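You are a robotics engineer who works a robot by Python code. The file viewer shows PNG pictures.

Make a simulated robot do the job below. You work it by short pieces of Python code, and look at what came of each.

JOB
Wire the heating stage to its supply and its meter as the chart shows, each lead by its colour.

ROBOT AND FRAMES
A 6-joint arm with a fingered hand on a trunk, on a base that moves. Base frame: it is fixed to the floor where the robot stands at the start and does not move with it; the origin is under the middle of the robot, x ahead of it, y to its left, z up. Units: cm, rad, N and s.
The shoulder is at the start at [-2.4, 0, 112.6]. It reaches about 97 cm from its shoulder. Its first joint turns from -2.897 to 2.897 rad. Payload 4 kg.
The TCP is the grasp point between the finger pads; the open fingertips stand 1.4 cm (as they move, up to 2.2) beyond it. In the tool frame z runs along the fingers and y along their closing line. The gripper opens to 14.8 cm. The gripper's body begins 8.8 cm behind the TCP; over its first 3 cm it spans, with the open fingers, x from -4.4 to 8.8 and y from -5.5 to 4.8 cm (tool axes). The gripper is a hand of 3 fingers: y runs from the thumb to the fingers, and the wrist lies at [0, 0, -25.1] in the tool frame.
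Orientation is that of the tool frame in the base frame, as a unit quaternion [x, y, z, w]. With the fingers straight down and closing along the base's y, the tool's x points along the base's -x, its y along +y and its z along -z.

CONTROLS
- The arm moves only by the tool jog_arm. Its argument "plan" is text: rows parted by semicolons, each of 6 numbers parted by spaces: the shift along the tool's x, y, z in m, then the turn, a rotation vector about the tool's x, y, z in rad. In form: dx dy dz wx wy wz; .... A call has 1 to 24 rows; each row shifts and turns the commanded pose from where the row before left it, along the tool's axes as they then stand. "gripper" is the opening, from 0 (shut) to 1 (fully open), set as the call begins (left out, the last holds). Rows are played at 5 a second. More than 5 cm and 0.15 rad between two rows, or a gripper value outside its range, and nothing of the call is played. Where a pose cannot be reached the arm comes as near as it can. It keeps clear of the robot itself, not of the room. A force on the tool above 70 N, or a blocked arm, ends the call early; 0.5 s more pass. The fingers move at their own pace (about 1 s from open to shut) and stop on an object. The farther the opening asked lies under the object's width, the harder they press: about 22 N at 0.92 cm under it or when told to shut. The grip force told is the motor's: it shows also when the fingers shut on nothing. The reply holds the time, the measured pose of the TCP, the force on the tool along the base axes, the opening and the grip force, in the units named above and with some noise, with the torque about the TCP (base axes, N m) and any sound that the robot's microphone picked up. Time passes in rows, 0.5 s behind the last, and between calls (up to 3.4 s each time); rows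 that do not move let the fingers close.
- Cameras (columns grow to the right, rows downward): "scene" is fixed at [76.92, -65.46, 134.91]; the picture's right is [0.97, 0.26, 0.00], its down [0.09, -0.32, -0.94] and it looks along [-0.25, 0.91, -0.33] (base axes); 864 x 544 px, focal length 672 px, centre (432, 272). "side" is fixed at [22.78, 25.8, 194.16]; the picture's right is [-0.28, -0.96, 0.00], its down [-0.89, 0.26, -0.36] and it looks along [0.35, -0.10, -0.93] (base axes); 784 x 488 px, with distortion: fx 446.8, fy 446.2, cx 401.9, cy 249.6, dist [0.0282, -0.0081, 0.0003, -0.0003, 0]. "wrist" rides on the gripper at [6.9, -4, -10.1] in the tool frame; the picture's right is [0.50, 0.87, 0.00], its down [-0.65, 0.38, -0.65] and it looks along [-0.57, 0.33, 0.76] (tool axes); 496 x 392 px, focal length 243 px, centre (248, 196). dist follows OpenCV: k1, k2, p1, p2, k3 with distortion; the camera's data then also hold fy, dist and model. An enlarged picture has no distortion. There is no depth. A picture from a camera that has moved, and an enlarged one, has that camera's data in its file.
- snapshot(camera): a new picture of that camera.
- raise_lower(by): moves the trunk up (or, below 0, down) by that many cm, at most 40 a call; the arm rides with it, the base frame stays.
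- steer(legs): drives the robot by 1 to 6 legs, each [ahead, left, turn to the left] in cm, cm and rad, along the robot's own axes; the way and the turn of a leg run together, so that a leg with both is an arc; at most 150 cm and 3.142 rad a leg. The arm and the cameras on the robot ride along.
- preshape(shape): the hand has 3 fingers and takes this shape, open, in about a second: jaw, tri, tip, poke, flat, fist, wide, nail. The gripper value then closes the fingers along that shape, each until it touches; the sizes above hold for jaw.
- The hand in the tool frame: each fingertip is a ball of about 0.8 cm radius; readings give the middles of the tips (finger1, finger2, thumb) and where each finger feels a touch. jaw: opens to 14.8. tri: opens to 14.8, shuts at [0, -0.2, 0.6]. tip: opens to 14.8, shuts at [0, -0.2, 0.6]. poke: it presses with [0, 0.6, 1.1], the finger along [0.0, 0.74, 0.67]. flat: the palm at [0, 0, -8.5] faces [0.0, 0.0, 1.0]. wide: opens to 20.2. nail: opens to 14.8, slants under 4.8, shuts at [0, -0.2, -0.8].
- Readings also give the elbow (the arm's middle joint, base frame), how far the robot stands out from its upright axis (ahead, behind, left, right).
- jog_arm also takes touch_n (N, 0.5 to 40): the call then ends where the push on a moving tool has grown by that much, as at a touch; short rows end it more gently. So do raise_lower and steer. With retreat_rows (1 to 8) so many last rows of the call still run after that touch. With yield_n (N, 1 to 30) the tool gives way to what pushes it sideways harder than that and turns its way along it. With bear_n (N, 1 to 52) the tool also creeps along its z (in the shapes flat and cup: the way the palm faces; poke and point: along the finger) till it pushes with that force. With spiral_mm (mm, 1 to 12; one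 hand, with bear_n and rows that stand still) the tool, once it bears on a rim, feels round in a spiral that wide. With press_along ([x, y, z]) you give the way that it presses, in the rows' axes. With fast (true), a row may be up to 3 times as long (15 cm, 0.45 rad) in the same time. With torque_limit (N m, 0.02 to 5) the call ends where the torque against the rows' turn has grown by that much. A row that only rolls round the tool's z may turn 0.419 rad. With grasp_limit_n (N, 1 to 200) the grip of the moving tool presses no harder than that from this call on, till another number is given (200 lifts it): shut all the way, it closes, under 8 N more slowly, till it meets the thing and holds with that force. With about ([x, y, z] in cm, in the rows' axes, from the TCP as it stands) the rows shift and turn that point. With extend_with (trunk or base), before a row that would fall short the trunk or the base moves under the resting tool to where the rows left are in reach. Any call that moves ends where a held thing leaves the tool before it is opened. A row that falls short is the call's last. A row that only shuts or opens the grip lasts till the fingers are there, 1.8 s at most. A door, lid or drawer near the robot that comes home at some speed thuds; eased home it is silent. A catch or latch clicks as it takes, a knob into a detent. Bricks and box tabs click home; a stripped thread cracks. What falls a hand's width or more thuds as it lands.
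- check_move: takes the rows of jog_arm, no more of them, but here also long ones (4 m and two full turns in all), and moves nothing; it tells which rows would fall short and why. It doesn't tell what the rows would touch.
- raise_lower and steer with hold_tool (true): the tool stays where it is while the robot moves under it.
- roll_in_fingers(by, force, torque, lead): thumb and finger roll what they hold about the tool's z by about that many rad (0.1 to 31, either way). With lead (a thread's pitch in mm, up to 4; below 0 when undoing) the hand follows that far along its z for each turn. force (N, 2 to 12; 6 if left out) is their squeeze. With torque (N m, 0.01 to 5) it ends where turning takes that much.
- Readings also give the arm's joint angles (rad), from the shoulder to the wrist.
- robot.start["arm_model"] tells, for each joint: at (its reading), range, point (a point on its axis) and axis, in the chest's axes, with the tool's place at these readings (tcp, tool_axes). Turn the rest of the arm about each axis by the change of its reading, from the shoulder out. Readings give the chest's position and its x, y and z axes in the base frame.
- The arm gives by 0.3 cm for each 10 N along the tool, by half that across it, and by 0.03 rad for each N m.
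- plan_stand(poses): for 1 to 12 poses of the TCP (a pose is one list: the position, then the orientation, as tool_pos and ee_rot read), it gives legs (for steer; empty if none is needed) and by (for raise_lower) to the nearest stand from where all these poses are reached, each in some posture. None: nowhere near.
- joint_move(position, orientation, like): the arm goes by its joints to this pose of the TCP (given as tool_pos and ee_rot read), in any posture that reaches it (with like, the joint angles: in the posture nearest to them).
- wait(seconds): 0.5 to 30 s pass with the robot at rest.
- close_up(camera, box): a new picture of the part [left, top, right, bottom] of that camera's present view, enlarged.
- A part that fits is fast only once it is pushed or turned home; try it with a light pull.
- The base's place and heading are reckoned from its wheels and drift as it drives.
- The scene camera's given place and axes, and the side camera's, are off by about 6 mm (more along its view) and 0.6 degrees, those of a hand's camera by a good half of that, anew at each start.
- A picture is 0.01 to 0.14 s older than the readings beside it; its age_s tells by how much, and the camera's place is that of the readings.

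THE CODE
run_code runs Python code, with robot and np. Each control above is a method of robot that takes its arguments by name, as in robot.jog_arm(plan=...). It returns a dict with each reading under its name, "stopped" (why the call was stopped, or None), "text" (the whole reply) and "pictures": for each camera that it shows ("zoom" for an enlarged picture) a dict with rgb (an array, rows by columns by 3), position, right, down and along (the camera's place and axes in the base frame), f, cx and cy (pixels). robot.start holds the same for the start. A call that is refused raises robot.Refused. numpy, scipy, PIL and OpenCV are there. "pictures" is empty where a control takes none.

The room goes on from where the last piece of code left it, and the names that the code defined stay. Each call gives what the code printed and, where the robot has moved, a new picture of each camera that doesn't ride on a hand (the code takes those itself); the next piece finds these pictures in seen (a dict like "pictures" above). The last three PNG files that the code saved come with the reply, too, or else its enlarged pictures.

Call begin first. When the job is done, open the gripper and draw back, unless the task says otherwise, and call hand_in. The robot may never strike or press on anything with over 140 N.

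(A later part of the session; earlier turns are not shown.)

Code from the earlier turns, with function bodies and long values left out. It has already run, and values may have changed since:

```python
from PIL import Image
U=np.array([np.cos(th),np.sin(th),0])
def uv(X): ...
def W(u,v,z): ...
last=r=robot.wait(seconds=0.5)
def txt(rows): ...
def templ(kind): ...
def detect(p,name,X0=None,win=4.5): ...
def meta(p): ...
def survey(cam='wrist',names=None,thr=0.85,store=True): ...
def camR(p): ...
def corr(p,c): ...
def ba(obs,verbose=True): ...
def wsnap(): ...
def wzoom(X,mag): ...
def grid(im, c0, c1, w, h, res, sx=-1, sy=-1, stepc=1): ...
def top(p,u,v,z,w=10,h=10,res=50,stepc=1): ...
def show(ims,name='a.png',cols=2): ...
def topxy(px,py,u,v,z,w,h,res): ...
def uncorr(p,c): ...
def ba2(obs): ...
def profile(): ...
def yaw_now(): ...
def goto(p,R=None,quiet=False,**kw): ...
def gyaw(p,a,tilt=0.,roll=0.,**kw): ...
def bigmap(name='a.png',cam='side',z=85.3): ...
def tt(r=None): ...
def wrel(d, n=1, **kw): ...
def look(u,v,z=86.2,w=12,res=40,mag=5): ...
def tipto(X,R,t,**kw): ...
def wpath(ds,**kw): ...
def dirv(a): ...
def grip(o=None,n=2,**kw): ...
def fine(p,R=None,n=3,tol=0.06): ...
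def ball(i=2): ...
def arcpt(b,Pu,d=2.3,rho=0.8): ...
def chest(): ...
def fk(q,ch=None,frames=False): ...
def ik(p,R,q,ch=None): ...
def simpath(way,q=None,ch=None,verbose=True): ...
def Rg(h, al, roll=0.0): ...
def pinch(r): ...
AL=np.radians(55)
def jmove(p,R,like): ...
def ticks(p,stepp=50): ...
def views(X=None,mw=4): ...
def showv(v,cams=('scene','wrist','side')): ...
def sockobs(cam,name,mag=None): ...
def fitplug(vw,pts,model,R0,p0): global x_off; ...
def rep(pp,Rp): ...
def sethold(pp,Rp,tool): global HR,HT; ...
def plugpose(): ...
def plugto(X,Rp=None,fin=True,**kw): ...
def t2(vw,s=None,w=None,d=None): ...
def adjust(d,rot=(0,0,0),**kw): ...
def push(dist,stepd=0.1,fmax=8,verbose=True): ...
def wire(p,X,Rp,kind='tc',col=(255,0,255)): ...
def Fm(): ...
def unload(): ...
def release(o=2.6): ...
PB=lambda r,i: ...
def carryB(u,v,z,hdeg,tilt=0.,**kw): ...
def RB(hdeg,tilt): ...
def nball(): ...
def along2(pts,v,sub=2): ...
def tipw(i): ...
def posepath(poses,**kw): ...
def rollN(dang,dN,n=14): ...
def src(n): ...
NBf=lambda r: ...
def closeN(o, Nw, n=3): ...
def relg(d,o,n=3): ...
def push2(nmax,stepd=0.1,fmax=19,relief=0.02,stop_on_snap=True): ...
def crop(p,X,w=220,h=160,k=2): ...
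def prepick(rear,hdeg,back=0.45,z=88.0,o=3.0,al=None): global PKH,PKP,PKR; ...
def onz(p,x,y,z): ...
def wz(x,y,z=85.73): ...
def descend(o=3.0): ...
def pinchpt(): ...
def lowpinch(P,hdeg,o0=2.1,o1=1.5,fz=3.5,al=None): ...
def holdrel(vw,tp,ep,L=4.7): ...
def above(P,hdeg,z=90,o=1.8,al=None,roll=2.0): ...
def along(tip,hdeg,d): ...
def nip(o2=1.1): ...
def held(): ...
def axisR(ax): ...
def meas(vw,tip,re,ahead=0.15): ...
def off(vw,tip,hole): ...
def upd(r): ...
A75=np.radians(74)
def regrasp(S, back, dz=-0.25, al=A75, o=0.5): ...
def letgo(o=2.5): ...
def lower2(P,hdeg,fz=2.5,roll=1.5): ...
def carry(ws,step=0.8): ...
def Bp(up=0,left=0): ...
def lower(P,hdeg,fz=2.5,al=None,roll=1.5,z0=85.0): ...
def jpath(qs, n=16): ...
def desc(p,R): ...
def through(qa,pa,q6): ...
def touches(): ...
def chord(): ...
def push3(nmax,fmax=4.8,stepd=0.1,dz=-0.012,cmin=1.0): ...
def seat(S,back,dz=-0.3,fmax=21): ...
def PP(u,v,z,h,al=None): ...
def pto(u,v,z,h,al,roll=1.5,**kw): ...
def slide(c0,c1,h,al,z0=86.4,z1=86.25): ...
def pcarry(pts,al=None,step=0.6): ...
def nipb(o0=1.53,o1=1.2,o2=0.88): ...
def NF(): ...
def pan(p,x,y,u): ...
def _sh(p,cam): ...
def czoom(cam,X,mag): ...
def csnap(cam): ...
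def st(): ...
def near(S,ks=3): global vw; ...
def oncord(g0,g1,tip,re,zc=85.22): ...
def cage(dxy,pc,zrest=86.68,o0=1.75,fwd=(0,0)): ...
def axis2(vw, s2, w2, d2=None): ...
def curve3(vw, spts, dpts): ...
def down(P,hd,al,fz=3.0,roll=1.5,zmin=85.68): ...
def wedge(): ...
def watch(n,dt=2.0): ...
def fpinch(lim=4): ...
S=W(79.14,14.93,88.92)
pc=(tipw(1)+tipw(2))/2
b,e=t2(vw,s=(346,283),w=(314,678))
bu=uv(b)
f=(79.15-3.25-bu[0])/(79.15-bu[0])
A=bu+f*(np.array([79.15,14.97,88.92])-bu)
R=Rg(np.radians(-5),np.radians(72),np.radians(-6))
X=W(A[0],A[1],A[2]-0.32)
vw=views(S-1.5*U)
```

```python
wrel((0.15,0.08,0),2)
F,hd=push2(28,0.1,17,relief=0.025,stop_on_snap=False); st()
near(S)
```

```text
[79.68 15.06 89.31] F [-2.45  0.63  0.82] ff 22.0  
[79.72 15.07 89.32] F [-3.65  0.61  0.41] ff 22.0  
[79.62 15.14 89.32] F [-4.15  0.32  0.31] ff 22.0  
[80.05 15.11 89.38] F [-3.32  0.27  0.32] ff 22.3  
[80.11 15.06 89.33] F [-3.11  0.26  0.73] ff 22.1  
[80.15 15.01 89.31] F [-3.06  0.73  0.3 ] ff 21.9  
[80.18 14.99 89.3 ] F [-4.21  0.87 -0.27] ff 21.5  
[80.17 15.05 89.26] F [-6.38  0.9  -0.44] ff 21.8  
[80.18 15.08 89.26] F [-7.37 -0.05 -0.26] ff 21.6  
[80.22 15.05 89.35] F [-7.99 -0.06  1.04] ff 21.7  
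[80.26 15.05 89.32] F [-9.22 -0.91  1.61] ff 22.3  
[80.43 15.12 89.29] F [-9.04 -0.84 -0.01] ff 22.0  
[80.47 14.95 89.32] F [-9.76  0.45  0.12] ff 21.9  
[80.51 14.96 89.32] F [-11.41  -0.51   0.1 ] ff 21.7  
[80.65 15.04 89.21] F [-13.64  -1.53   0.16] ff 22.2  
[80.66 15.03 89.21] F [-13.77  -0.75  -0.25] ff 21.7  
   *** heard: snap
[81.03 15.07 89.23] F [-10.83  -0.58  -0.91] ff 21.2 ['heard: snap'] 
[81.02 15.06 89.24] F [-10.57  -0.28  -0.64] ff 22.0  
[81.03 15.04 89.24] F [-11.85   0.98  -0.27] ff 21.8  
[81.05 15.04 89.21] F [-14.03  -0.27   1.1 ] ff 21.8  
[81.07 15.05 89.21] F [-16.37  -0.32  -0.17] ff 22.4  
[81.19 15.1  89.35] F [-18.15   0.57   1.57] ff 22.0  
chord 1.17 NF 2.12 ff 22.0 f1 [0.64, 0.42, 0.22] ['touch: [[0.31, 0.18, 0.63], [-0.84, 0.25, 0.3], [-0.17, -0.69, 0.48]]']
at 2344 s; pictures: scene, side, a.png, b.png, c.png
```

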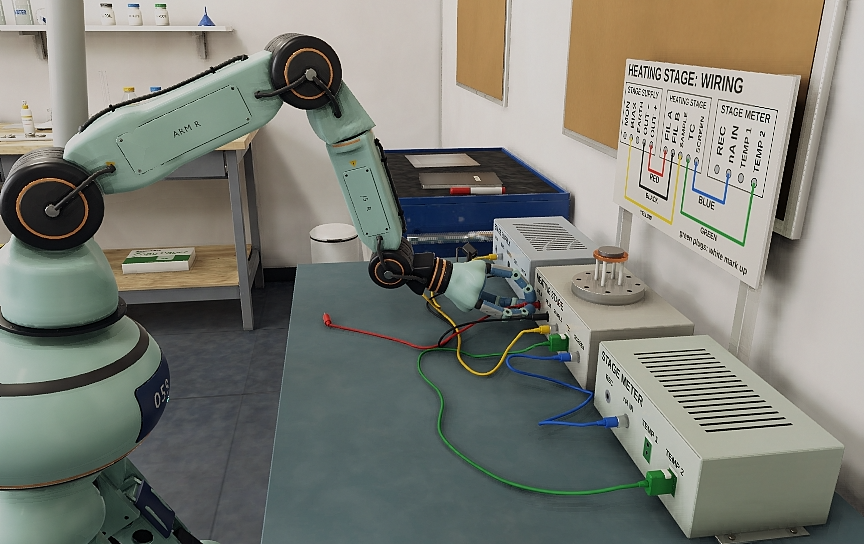

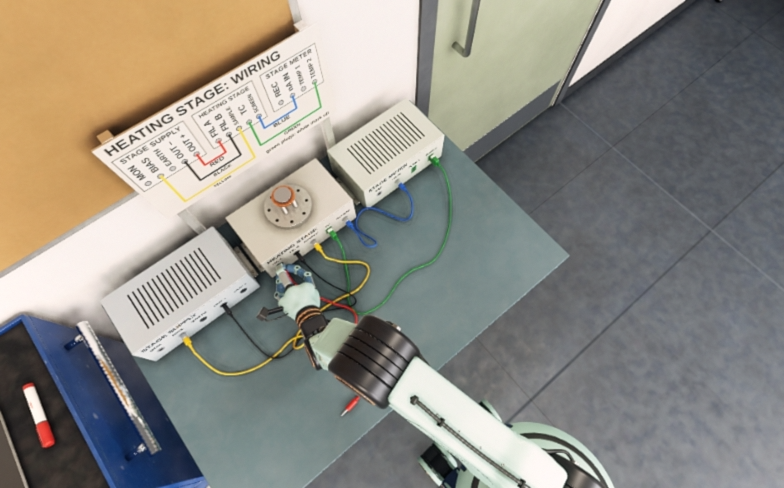

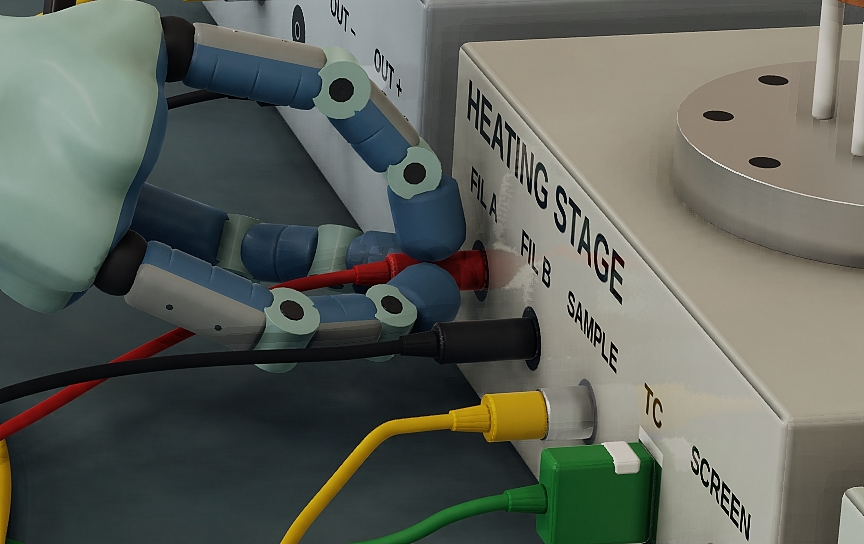

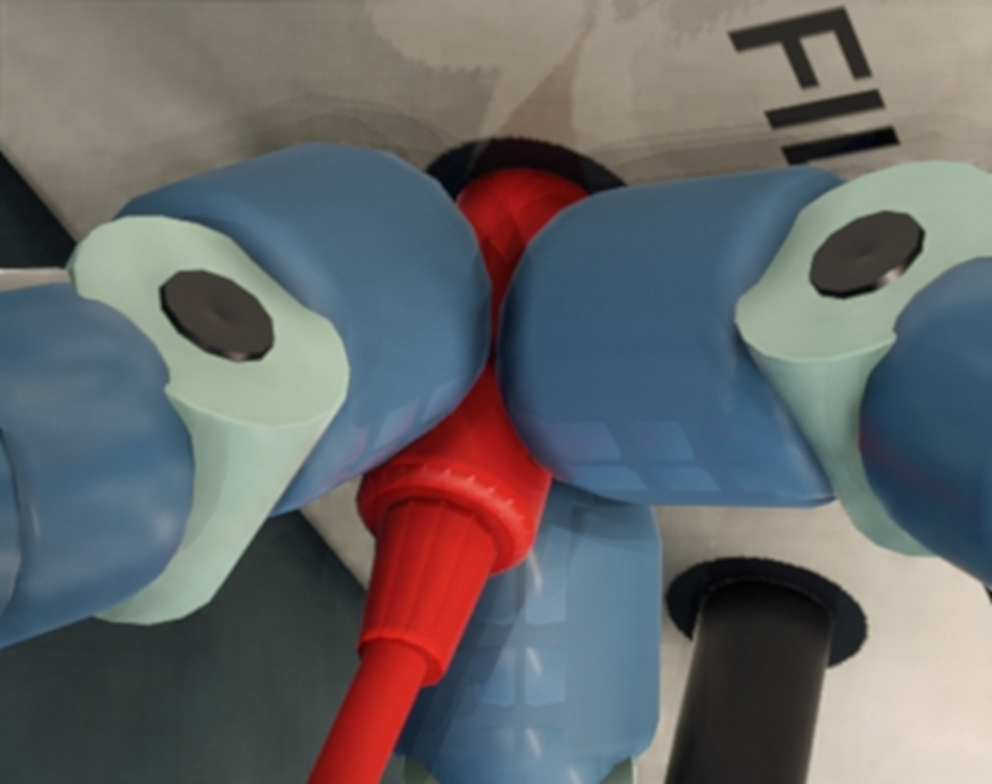

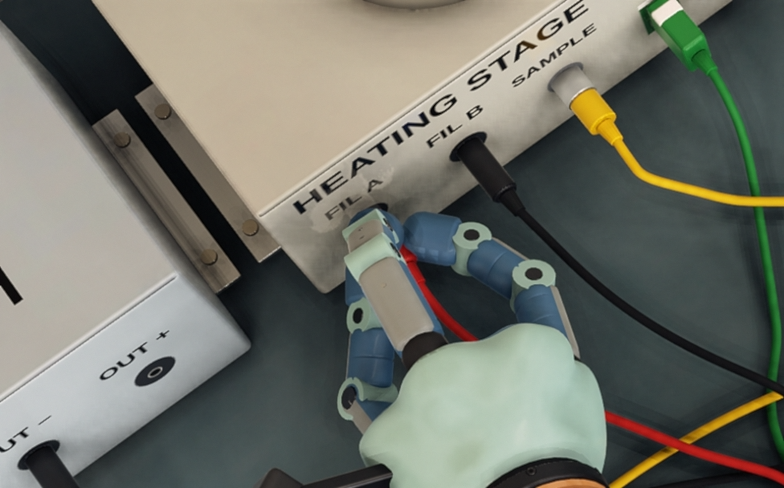

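```python
letgo(2.2)
pto(62,32,102,25,AL,step=1.2)
show([crop(czoom('scene',S-1.5*U,6),S-1.5*U,130,90,3)],'b.png',1)
pto(58,40,102,45,AL,step=1.5)
bigmap('a.png')
p=czoom('scene',W(57,17,86),3); Image.fromarray(np.asarray(p['rgb']).astype(np.uint8)).save('c.png')
```

```text
unloaded [-2.03 -0.09 -0.37]
uvz [77.14 15.06 89.64] F [-0.85 -0.11 -0.3 ] | wrist_torque: [-0.02, 0.03, 0.0] | opening: 2.13 | finger_force: 0.2 | fingertips: [[1.54, 0.92, 0.61], [-1.6, 0.96, 0.56], [0.01, -1.92, 0.64]]
uvz [72.17 14.91 96.88] F [-0.58 -0.08 -0.2 ] | wrist_torque: [-0.01, 0.0, 0.05] | opening: 2.2 | finger_force: 0.1 | fingertips: [[1.58, 0.83, 0.64], [-1.6, 0.96, 0.56], [0.01, -1.92, 0.64]]
   pinch [ 62.07  32.07 102.27] F [-0.36 -0.83  0.5 ] []
   pinch [ 57.8   40.02 101.9 ] F [ 0.47  0.34 -0.6 ] []
at 2359 s; pictures: scene, side, b.png, a.png, c.png
```

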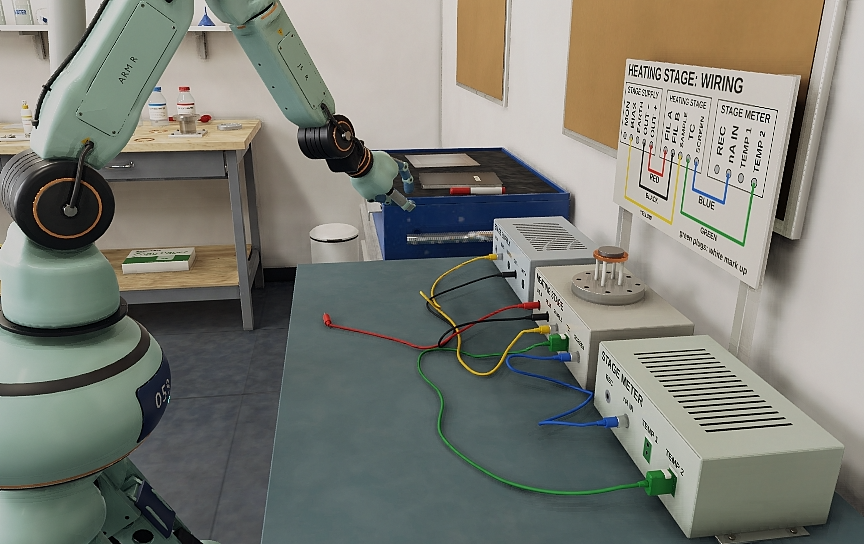

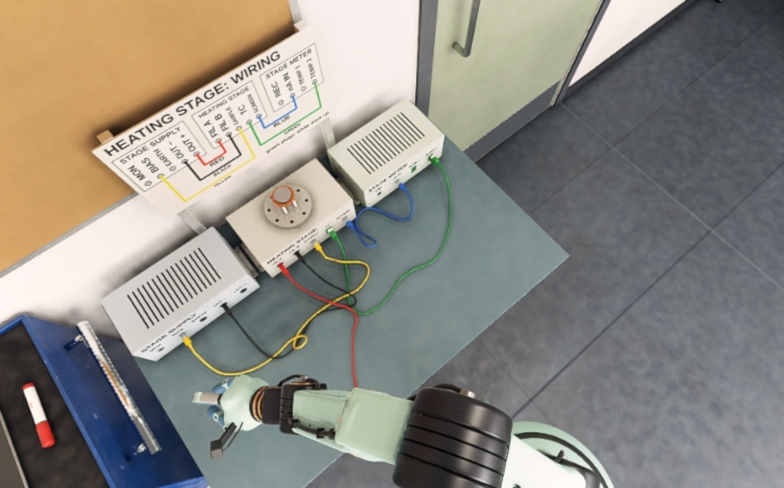

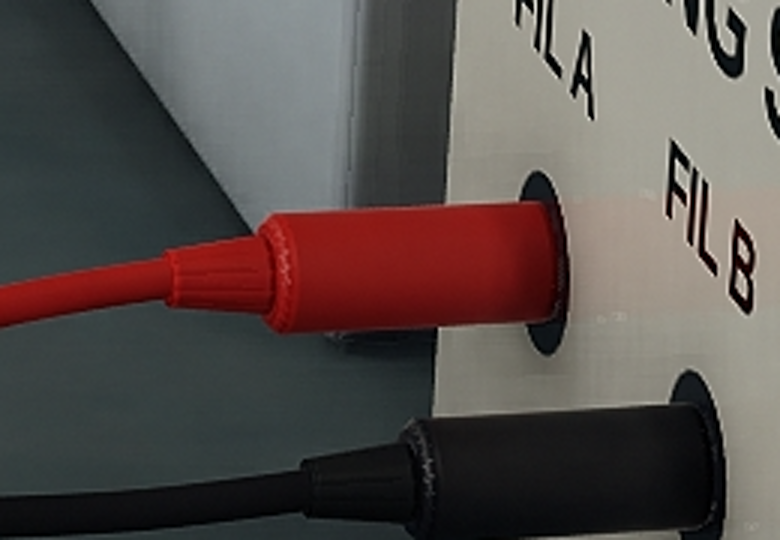

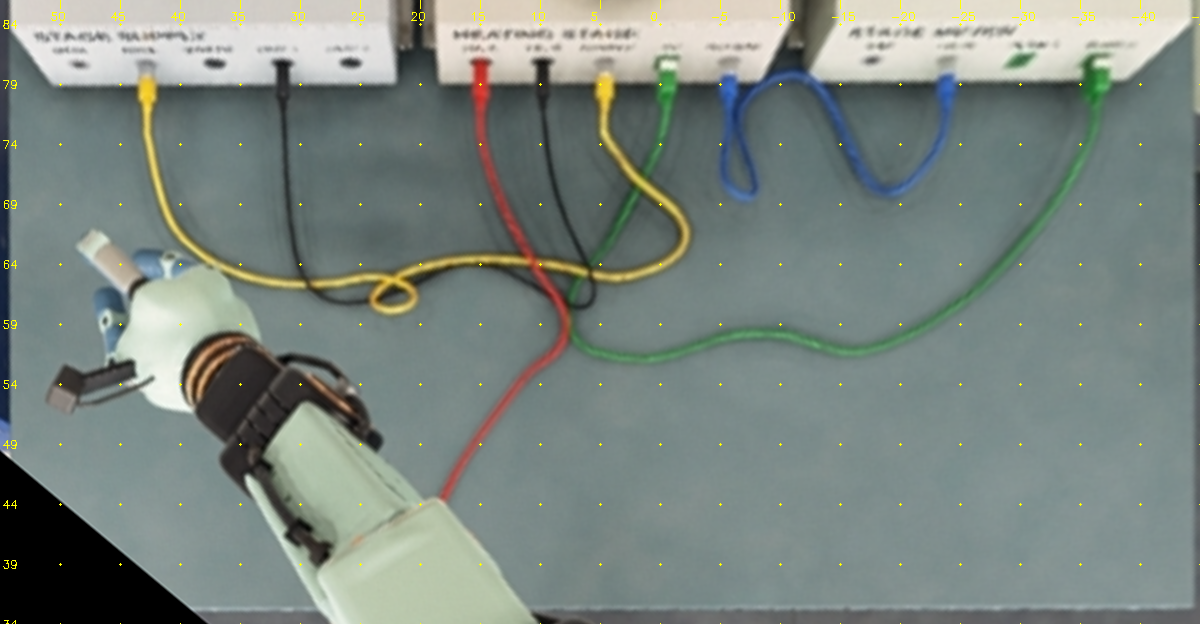

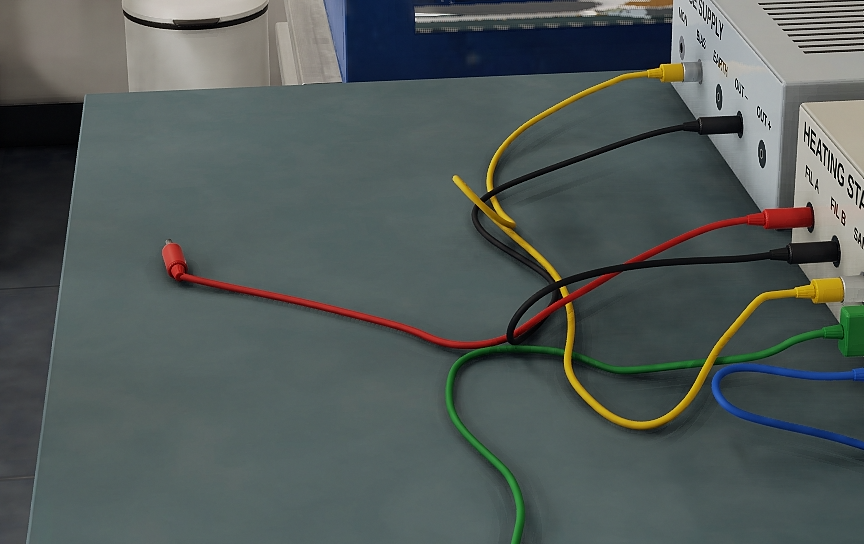

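```python
q,ok=simpath([PP(48,28,98,75,AL),PP(42,21,92,96,AL),PP(42,21,85.8,96,AL),PP(50,26.5,88,90,AL),PP(57,28,93,65,AL),PP(64,27.5,93.5,35,AL),PP(71.3,25.5,90.4,0,AL),PP(76,25.5,89.3,0,AL),PP(76,25.5,88.6,0,A75)]); print(ok)
pto(48,28,98,75,AL,step=2.0)
above((42.0,21.0),96,z=88.3,o=1.78)
vw=views(W(42,22,85.6),3); showv(vw)
```

```text
[48.   28.01 99.03] q [-0.15  0.36  2.33 -1.41 -0.85  1.44] maxstep 0.20 min|q6| 0.47 
[42.   21.01 93.03] q [ 0.06  0.54  2.28 -1.87 -1.01  1.28] maxstep 0.09 min|q6| 0.90 
[42.   21.01 86.83] q [ 0.06  0.72  2.23 -1.78 -0.98  1.12] maxstep 0.06 min|q6| 0.98 
[50.   26.51 89.03] q [-0.07  0.71  2.06 -1.68 -0.96  1.36] maxstep 0.06 min|q6| 0.96 
[57.01 28.01 94.03] q [-0.16  0.57  2.13 -1.22 -0.79  1.41] maxstep 0.10 min|q6| 0.79 
[64.01 27.51 94.53] q [-0.32  0.56  2.12 -0.39 -0.63  1.16] maxstep 0.16 min|q6| 0.63 
[71.31 25.5  91.43] q [-0.48  0.74  1.86  0.76 -0.63  0.63] maxstep 0.17 min|q6| 0.61 
[76.01 25.5  90.33] q [-0.44  0.82  1.69  0.79 -0.55  0.55] maxstep 0.09 min|q6| 0.55 
[75.68 25.5  89.58] q [-0.46  0.96  1.74  0.53 -1.03  0.83] maxstep 0.12 min|q6| 0.67 
True
   pinch [47.97 28.04 97.93] F [-0.41 -0.7  -1.  ] []
[42.04 21.01 94.26] q [ 0.06  0.51  2.27 -1.91 -1.03  1.36] maxstep 0.10 min|q6| 0.90 
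[42.04 21.01 89.26] q [ 0.06  0.66  2.24 -1.84 -1.    1.24] maxstep 0.07 min|q6| 1.00 
[42.04 21.01 86.76] q [ 0.06  0.73  2.21 -1.81 -0.98  1.18] maxstep 0.04 min|q6| 0.98 
uvz [42.16 20.84 89.27] F [ 0.83  0.41 -0.5 ] | wrist_torque: [0.0, 0.01, 0.01] | opening: 1.69 | finger_force: 0.0 | fingertips: [[1.4, 0.74, 0.5], [-1.4, 0.77, 0.58], [-0.05, -1.7, 0.66]]
at 2367 s; pictures: scene, side, a.png, b.png, c.png
```

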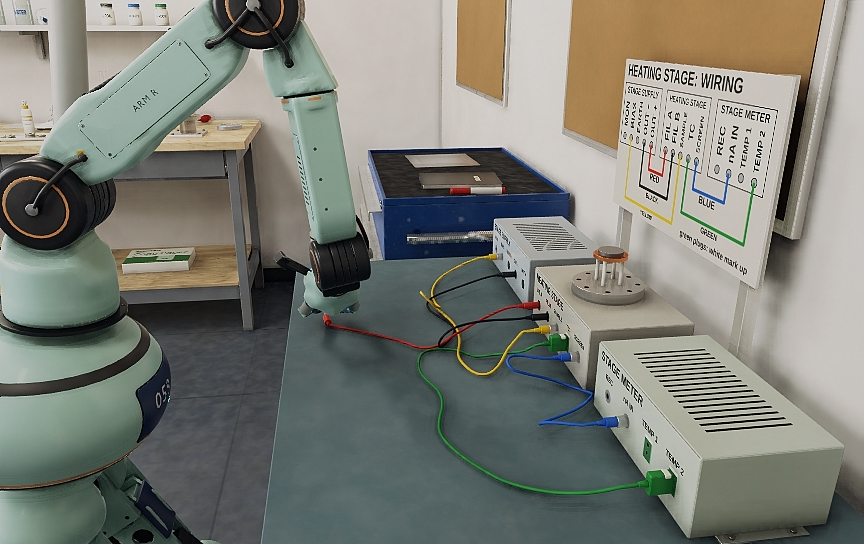

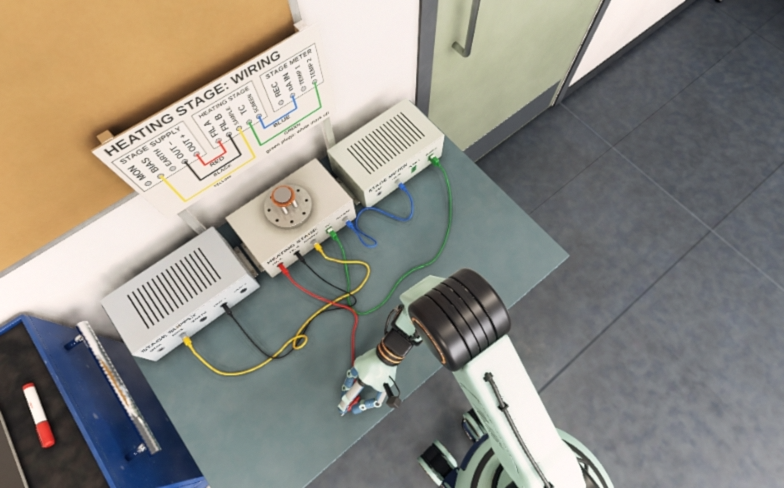

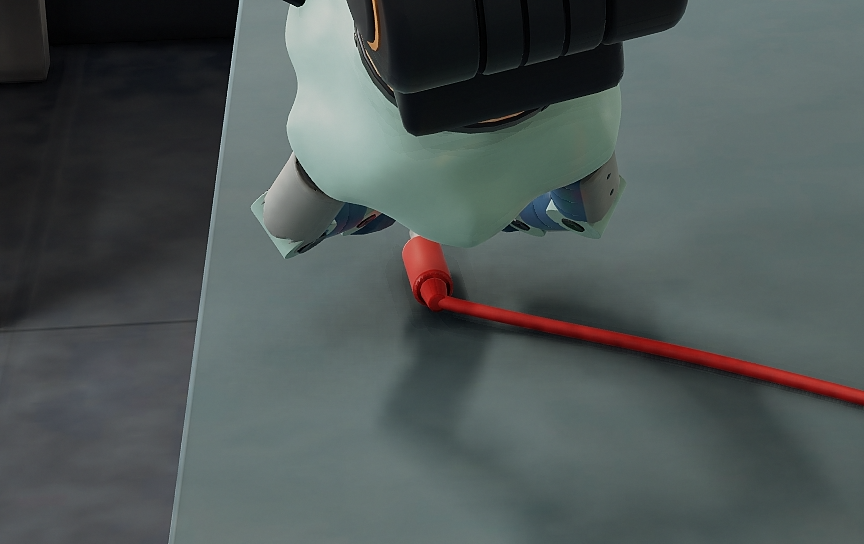

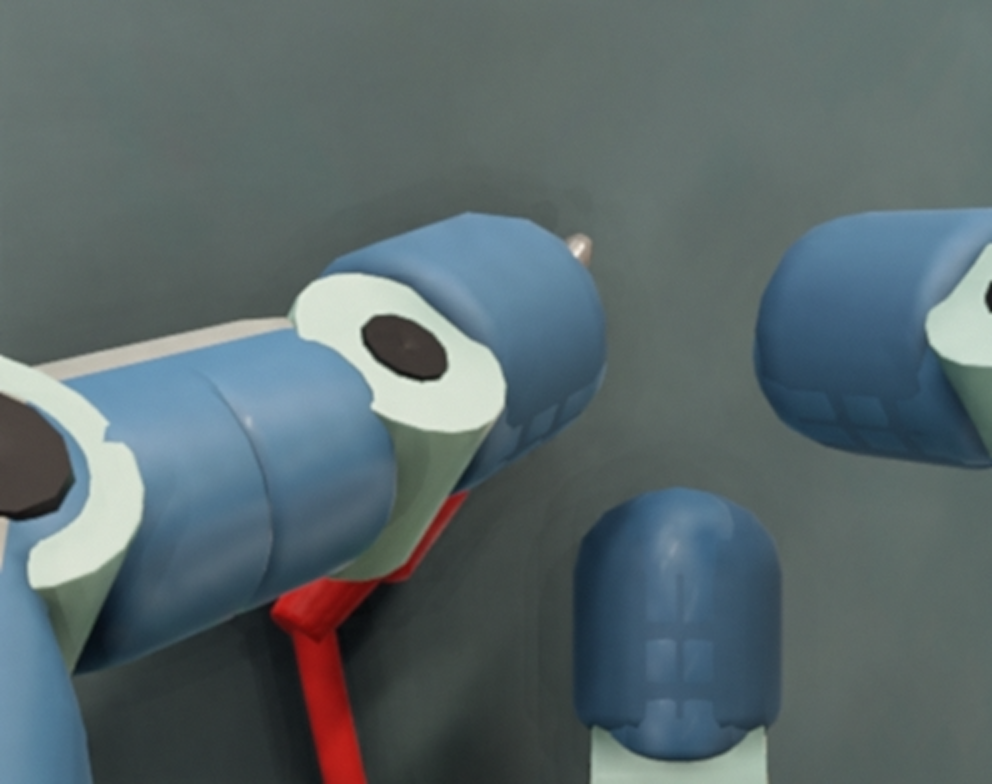

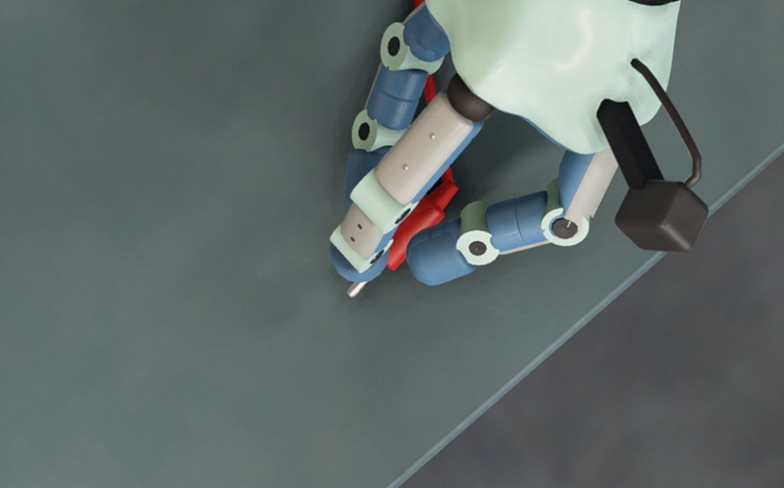

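```python
tp=wz(578,250,85.6); rp=wz(297,620,85.6); hd=float(np.degrees(np.arctan2(*(tp-rp)[[1,0]]))); P=along(tp,hd,3.45); print(tp,rp,np.linalg.norm(tp-rp),hd,P)
down(P,hd,np.radians(53),fz=4.0,roll=1.0,zmin=85.62)
vw=views(); showv(vw,('wrist','scene'))
```

```text
[41.52 23.94 85.6 ] [42.18 18.68 85.6 ] 5.3041825018925115 97.1027716994985 [41.95 20.52]
   pinch [42.   20.74 87.22] F [ 0.41 -0.83  0.2 ] []
   pinch [42.07 20.49 86.12] F [-0.25  0.43  0.2 ] []
[-0.04  0.28  0.33] 86.11 []
[0.05 0.14 0.43] 85.95 ['touch: [-, -, [-0.46, -1.83, 1.47]]']
[0.15 0.5  3.06] 85.89 ['touch: [-, [-2.28, 0.68, 1.11], [-0.47, -1.84, 1.55]]']
[ 0.   -1.57  4.43] 85.97 ['touch: [-, [-2.18, 0.71, 1.03], [-0.53, -1.8, 1.49]]']
[array([42.03, 21.81, 87.94]), array([43.6 , 20.61, 85.97]), array([40.77, 20.34, 85.96])]
at 2377 s; pictures: scene, side, a.png, b.png
```

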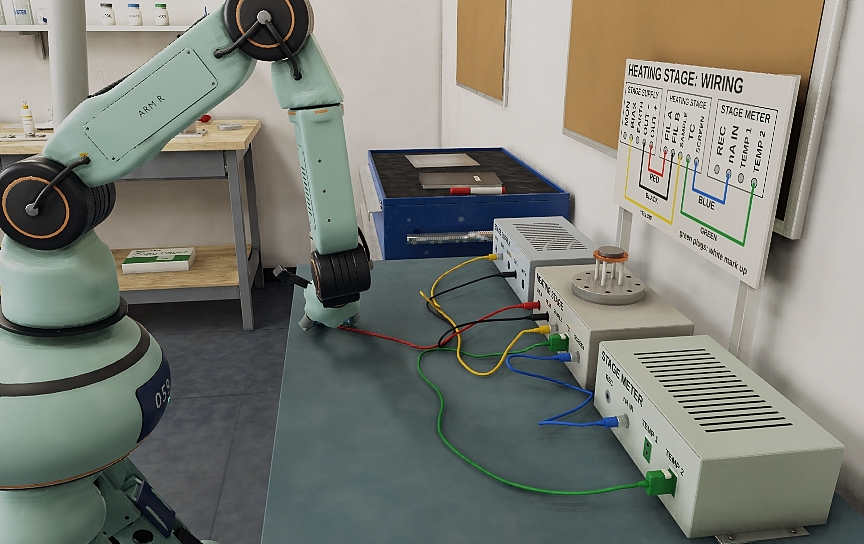

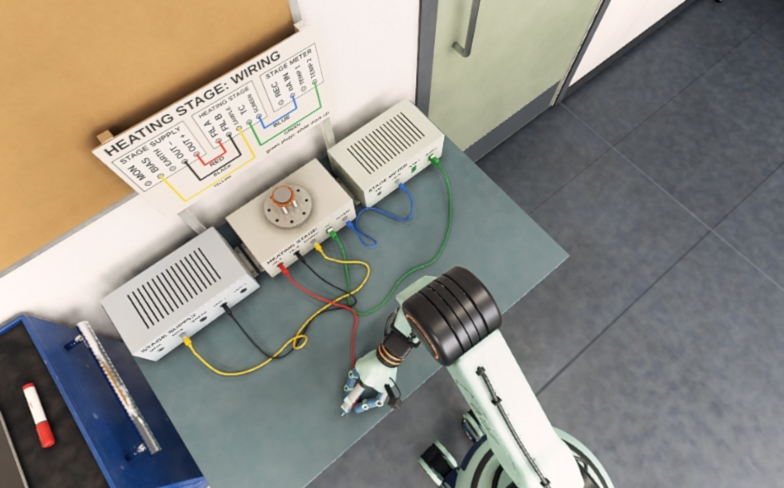

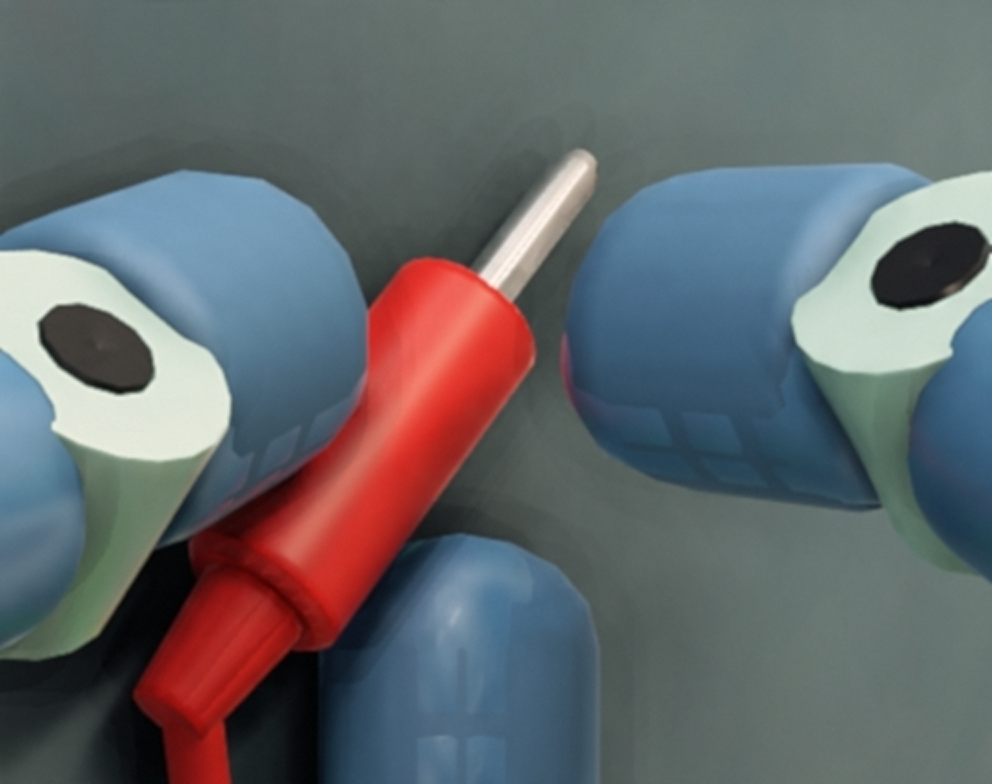

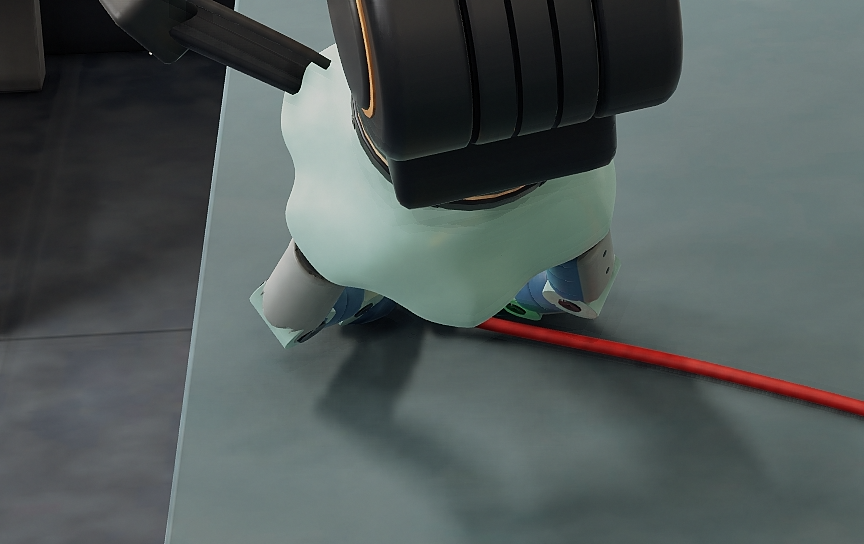

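```python
fpinch()
wrel((0,0,0.9),5); st(); print(wedge())
upd(robot.jog_arm(plan=txt([np.zeros(6)]*2),gripper=0,grasp_limit_n=7))
ok=pcarry([(46,24,86.8,94),(51.5,27.3,86.8,88)],al=np.radians(54),step=0.5); st(); print(wedge())
vw=views(); showv(vw,('wrist',)); bigmap('c.png')
```

```text
uvz [42.25 20.57 86.79] F [0.24 0.65 3.33] | wrist_torque: [0.01, 0.04, -0.02] | opening: 0.87 | finger_force: 4.0 | fingertips: [[0.5, 0.34, 0.32], [-1.0, 0.81, 0.63], [-0.01, -1.21, 0.5]] | touch: [[0.13, 0.09, 1.12], [-0.93, 0.15, 0.77], [-0.34, -0.98, 0.85]]
chord 1.28 NF 2.25 ff 4.0 f1 [0.5, 0.34, 0.32] ['touch: [[0.13, 0.09, 1.12], [-0.93, 0.15, 0.77], [-0.34, -0.98, 0.85]]']
[25, 42] [43.4  20.94 86.02] [41.2  20.46 86.02]
chord 1.23 NF 2.25 ff 3.2 f1 [0.46, 0.19, 0.33] ['touch: [[0.02, -0.16, 0.78], [-1.01, 0.24, 0.67], [-0.38, -0.82, 0.61]]']
[17, 13]
uvz [45.8  23.9  87.71] F [ 0.2 -0.3 -0.3] | wrist_torque: [0.01, -0.02, 0.0] | opening: 0.74 | finger_force: 4.0 | fingertips: [[0.37, 0.13, 0.56], [-1.11, 0.72, 0.62], [0.02, -1.29, 0.51]] | touch: [[0.06, -0.29, 0.7], [-1.0, 0.07, 0.72], [-0.37, -0.76, 0.72]]
uvz [51.48 27.19 87.5 ] F [0.46 0.56 0.  ] | wrist_torque: [0.0, 0.03, 0.03] | opening: 0.84 | finger_force: 4.4 | fingertips: [[0.37, 0.22, 0.28], [-1.11, 0.72, 0.62], [0.01, -1.2, 0.51]] | touch: [[-0.15, -0.19, 0.55], [-1.02, 0.02, 0.74], [-0.42, -0.77, 0.75]]
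chord 0.99 NF 2.23 ff 4.4 f1 [0.37, 0.22, 0.28] ['touch: [[-0.15, -0.19, 0.55], [-1.02, 0.02, 0.74], [-0.42, -0.77, 0.75]]']
[22, 26]
at 2386 s; pictures: scene, side, a.png, c.png
```

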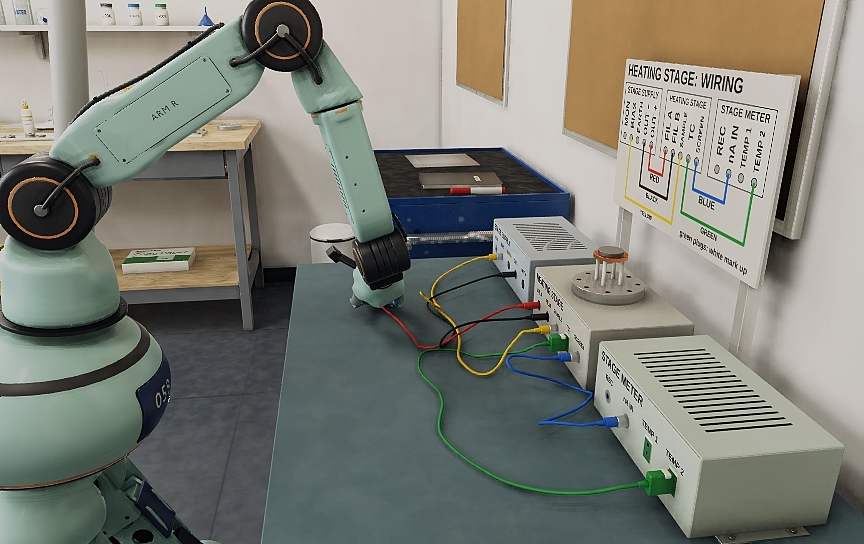

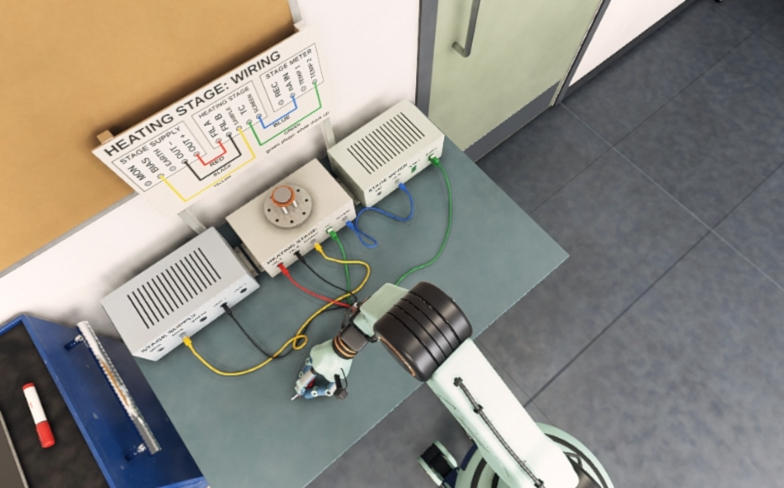

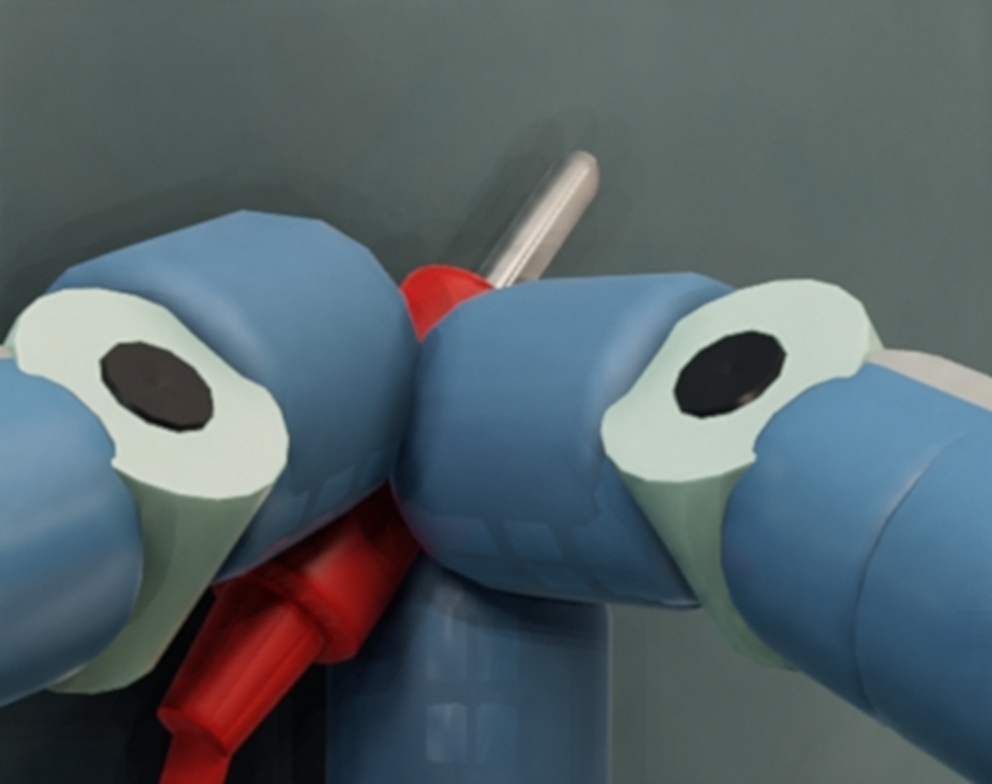

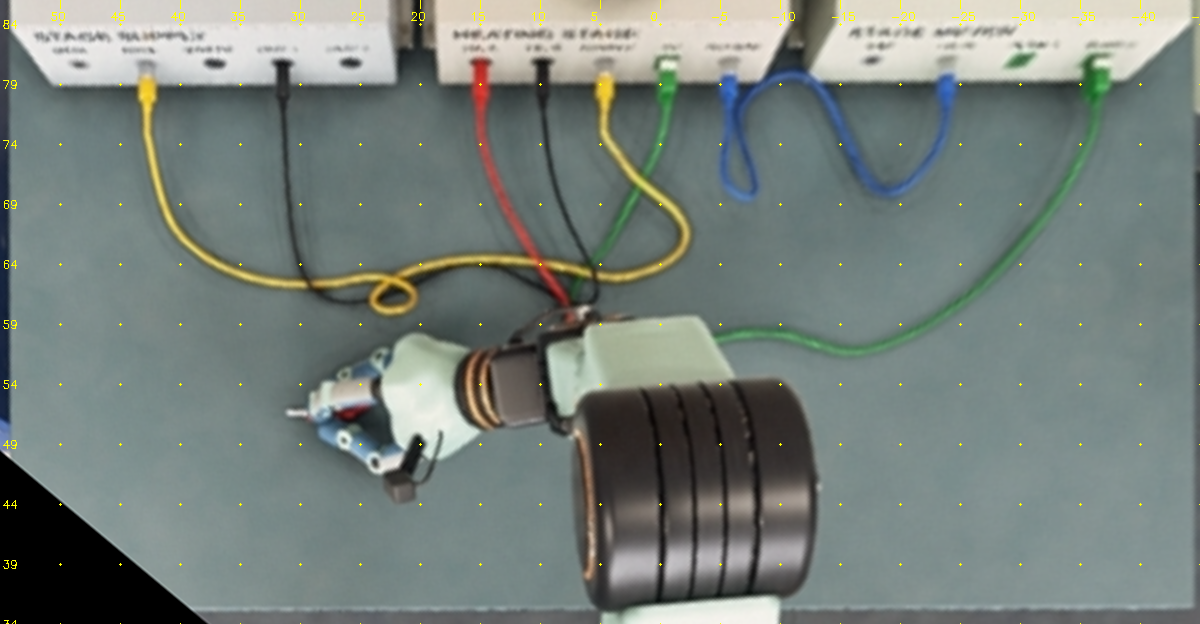

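```python
pto(52,27.3,86.3,90,np.radians(56),step=0.2,touch_n=3)
for i in range(6):
    F=Fm(); z=(tipw(1)[2]+tipw(2)[2])/2; print(F,z)
    if F[2]>0.6: break
    wrel((0,0,-0.1),2)
relg((0,0,0.12),1.75,3)
vw=views(); showv(vw,('wrist',)); print(Fm())
```

```text
pinch [52.05 27.14 86.35] F [ 0.43 -0.51 -0.4 ] ['touch: [-, [-1.01, 0.11, 0.72], [-0.31, -0.83, 0.55]]']
[-0.55 -0.06 -0.35] 86.33877345528833
[-0.05  0.38 -0.35] 86.33877345528833
[-0.14 -0.12 -0.17] 86.12877345528833
[ 0.29  0.21 -0.33] 86.0993522415581
[ 0.2   0.03 -0.01] 86.0493522415581
[-0.38 -0.84  3.5 ] 86.01129336316004
uvz [52.13 27.07 86.93] F [1.66 0.81 3.2 ] | wrist_torque: [0.0, 0.04, -0.02] | opening: 1.89 | finger_force: 0.1 | fingertips: [[0.67, 0.34, 0.36], [-1.55, 1.11, 0.65], [0.04, -1.81, 0.57]] | touch: [-, [-2.33, 0.92, 1.12], [-0.52, -1.9, 1.48]]
    [array([52.1 , 27.79, 87.35]), array([53.84, 27.16, 85.87]), array([50.52, 27.07, 85.93])]
[0.06 0.2  3.19]
at 2397 s; pictures: scene, side, a.png
```

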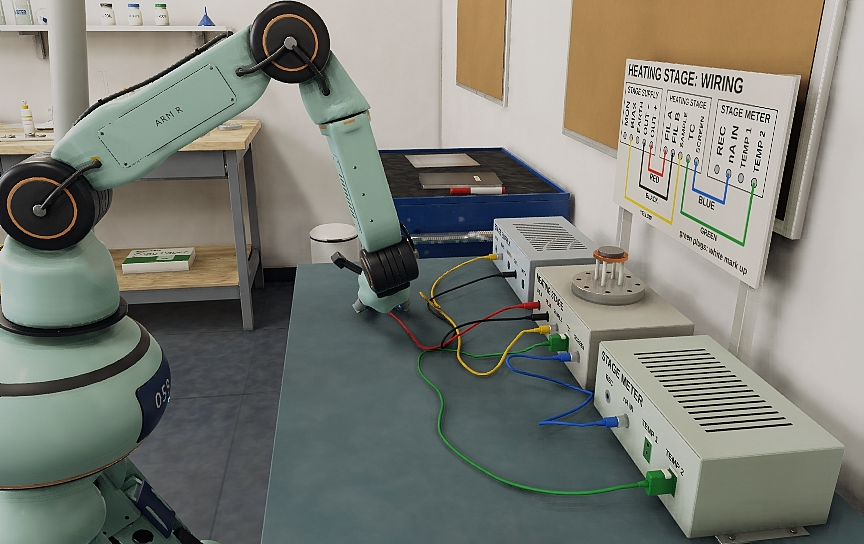

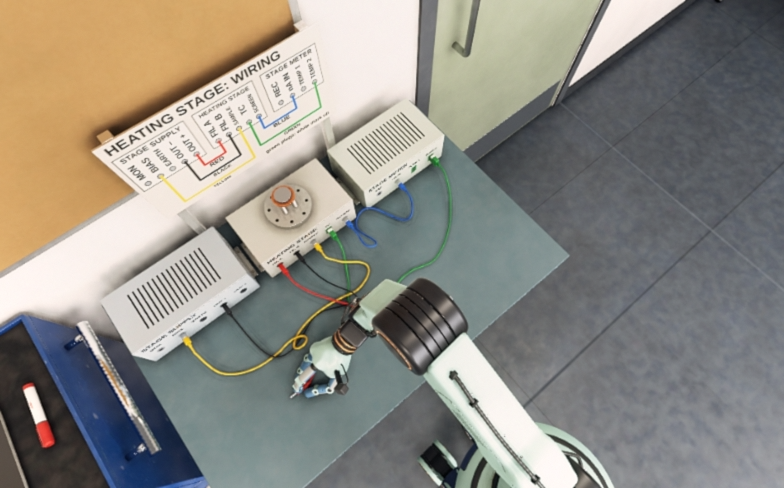

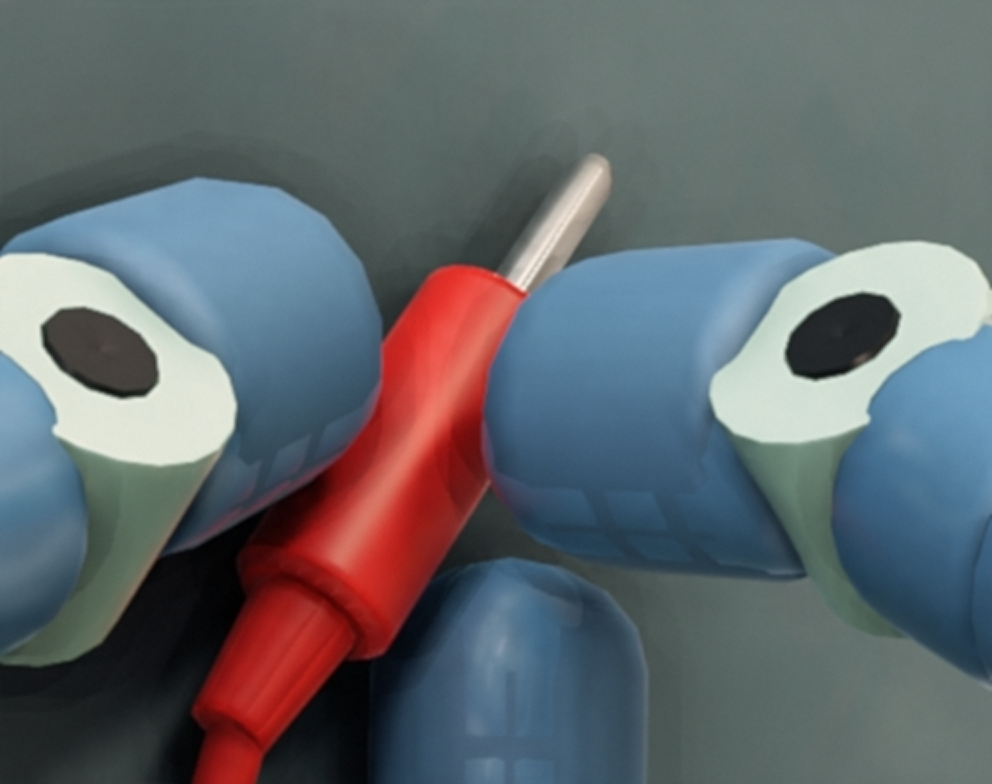

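```python
wrel((0,0,0.45),2); grip(2.4,3,grasp_limit_n=200); grip(1.75,3); tt()
vw=views(); showv(vw,('wrist',)); print([tipw(i) for i in range(3)])
```

```text
uvz [51.98 27.08 87.33] F [0.   0.08 0.2 ] | wrist_torque: [-0.04, 0.0, -0.03] | opening: 1.66 | finger_force: 0.0 | fingertips: [[1.39, 0.8, 0.59], [-1.36, 0.79, 0.59], [-0.04, -1.63, 0.62]]
[array([52.02, 28.46, 88.33]), array([53.32, 27.13, 86.32]), array([50.56, 27.14, 86.31])]
at 2400 s; pictures: scene, side, a.png
```

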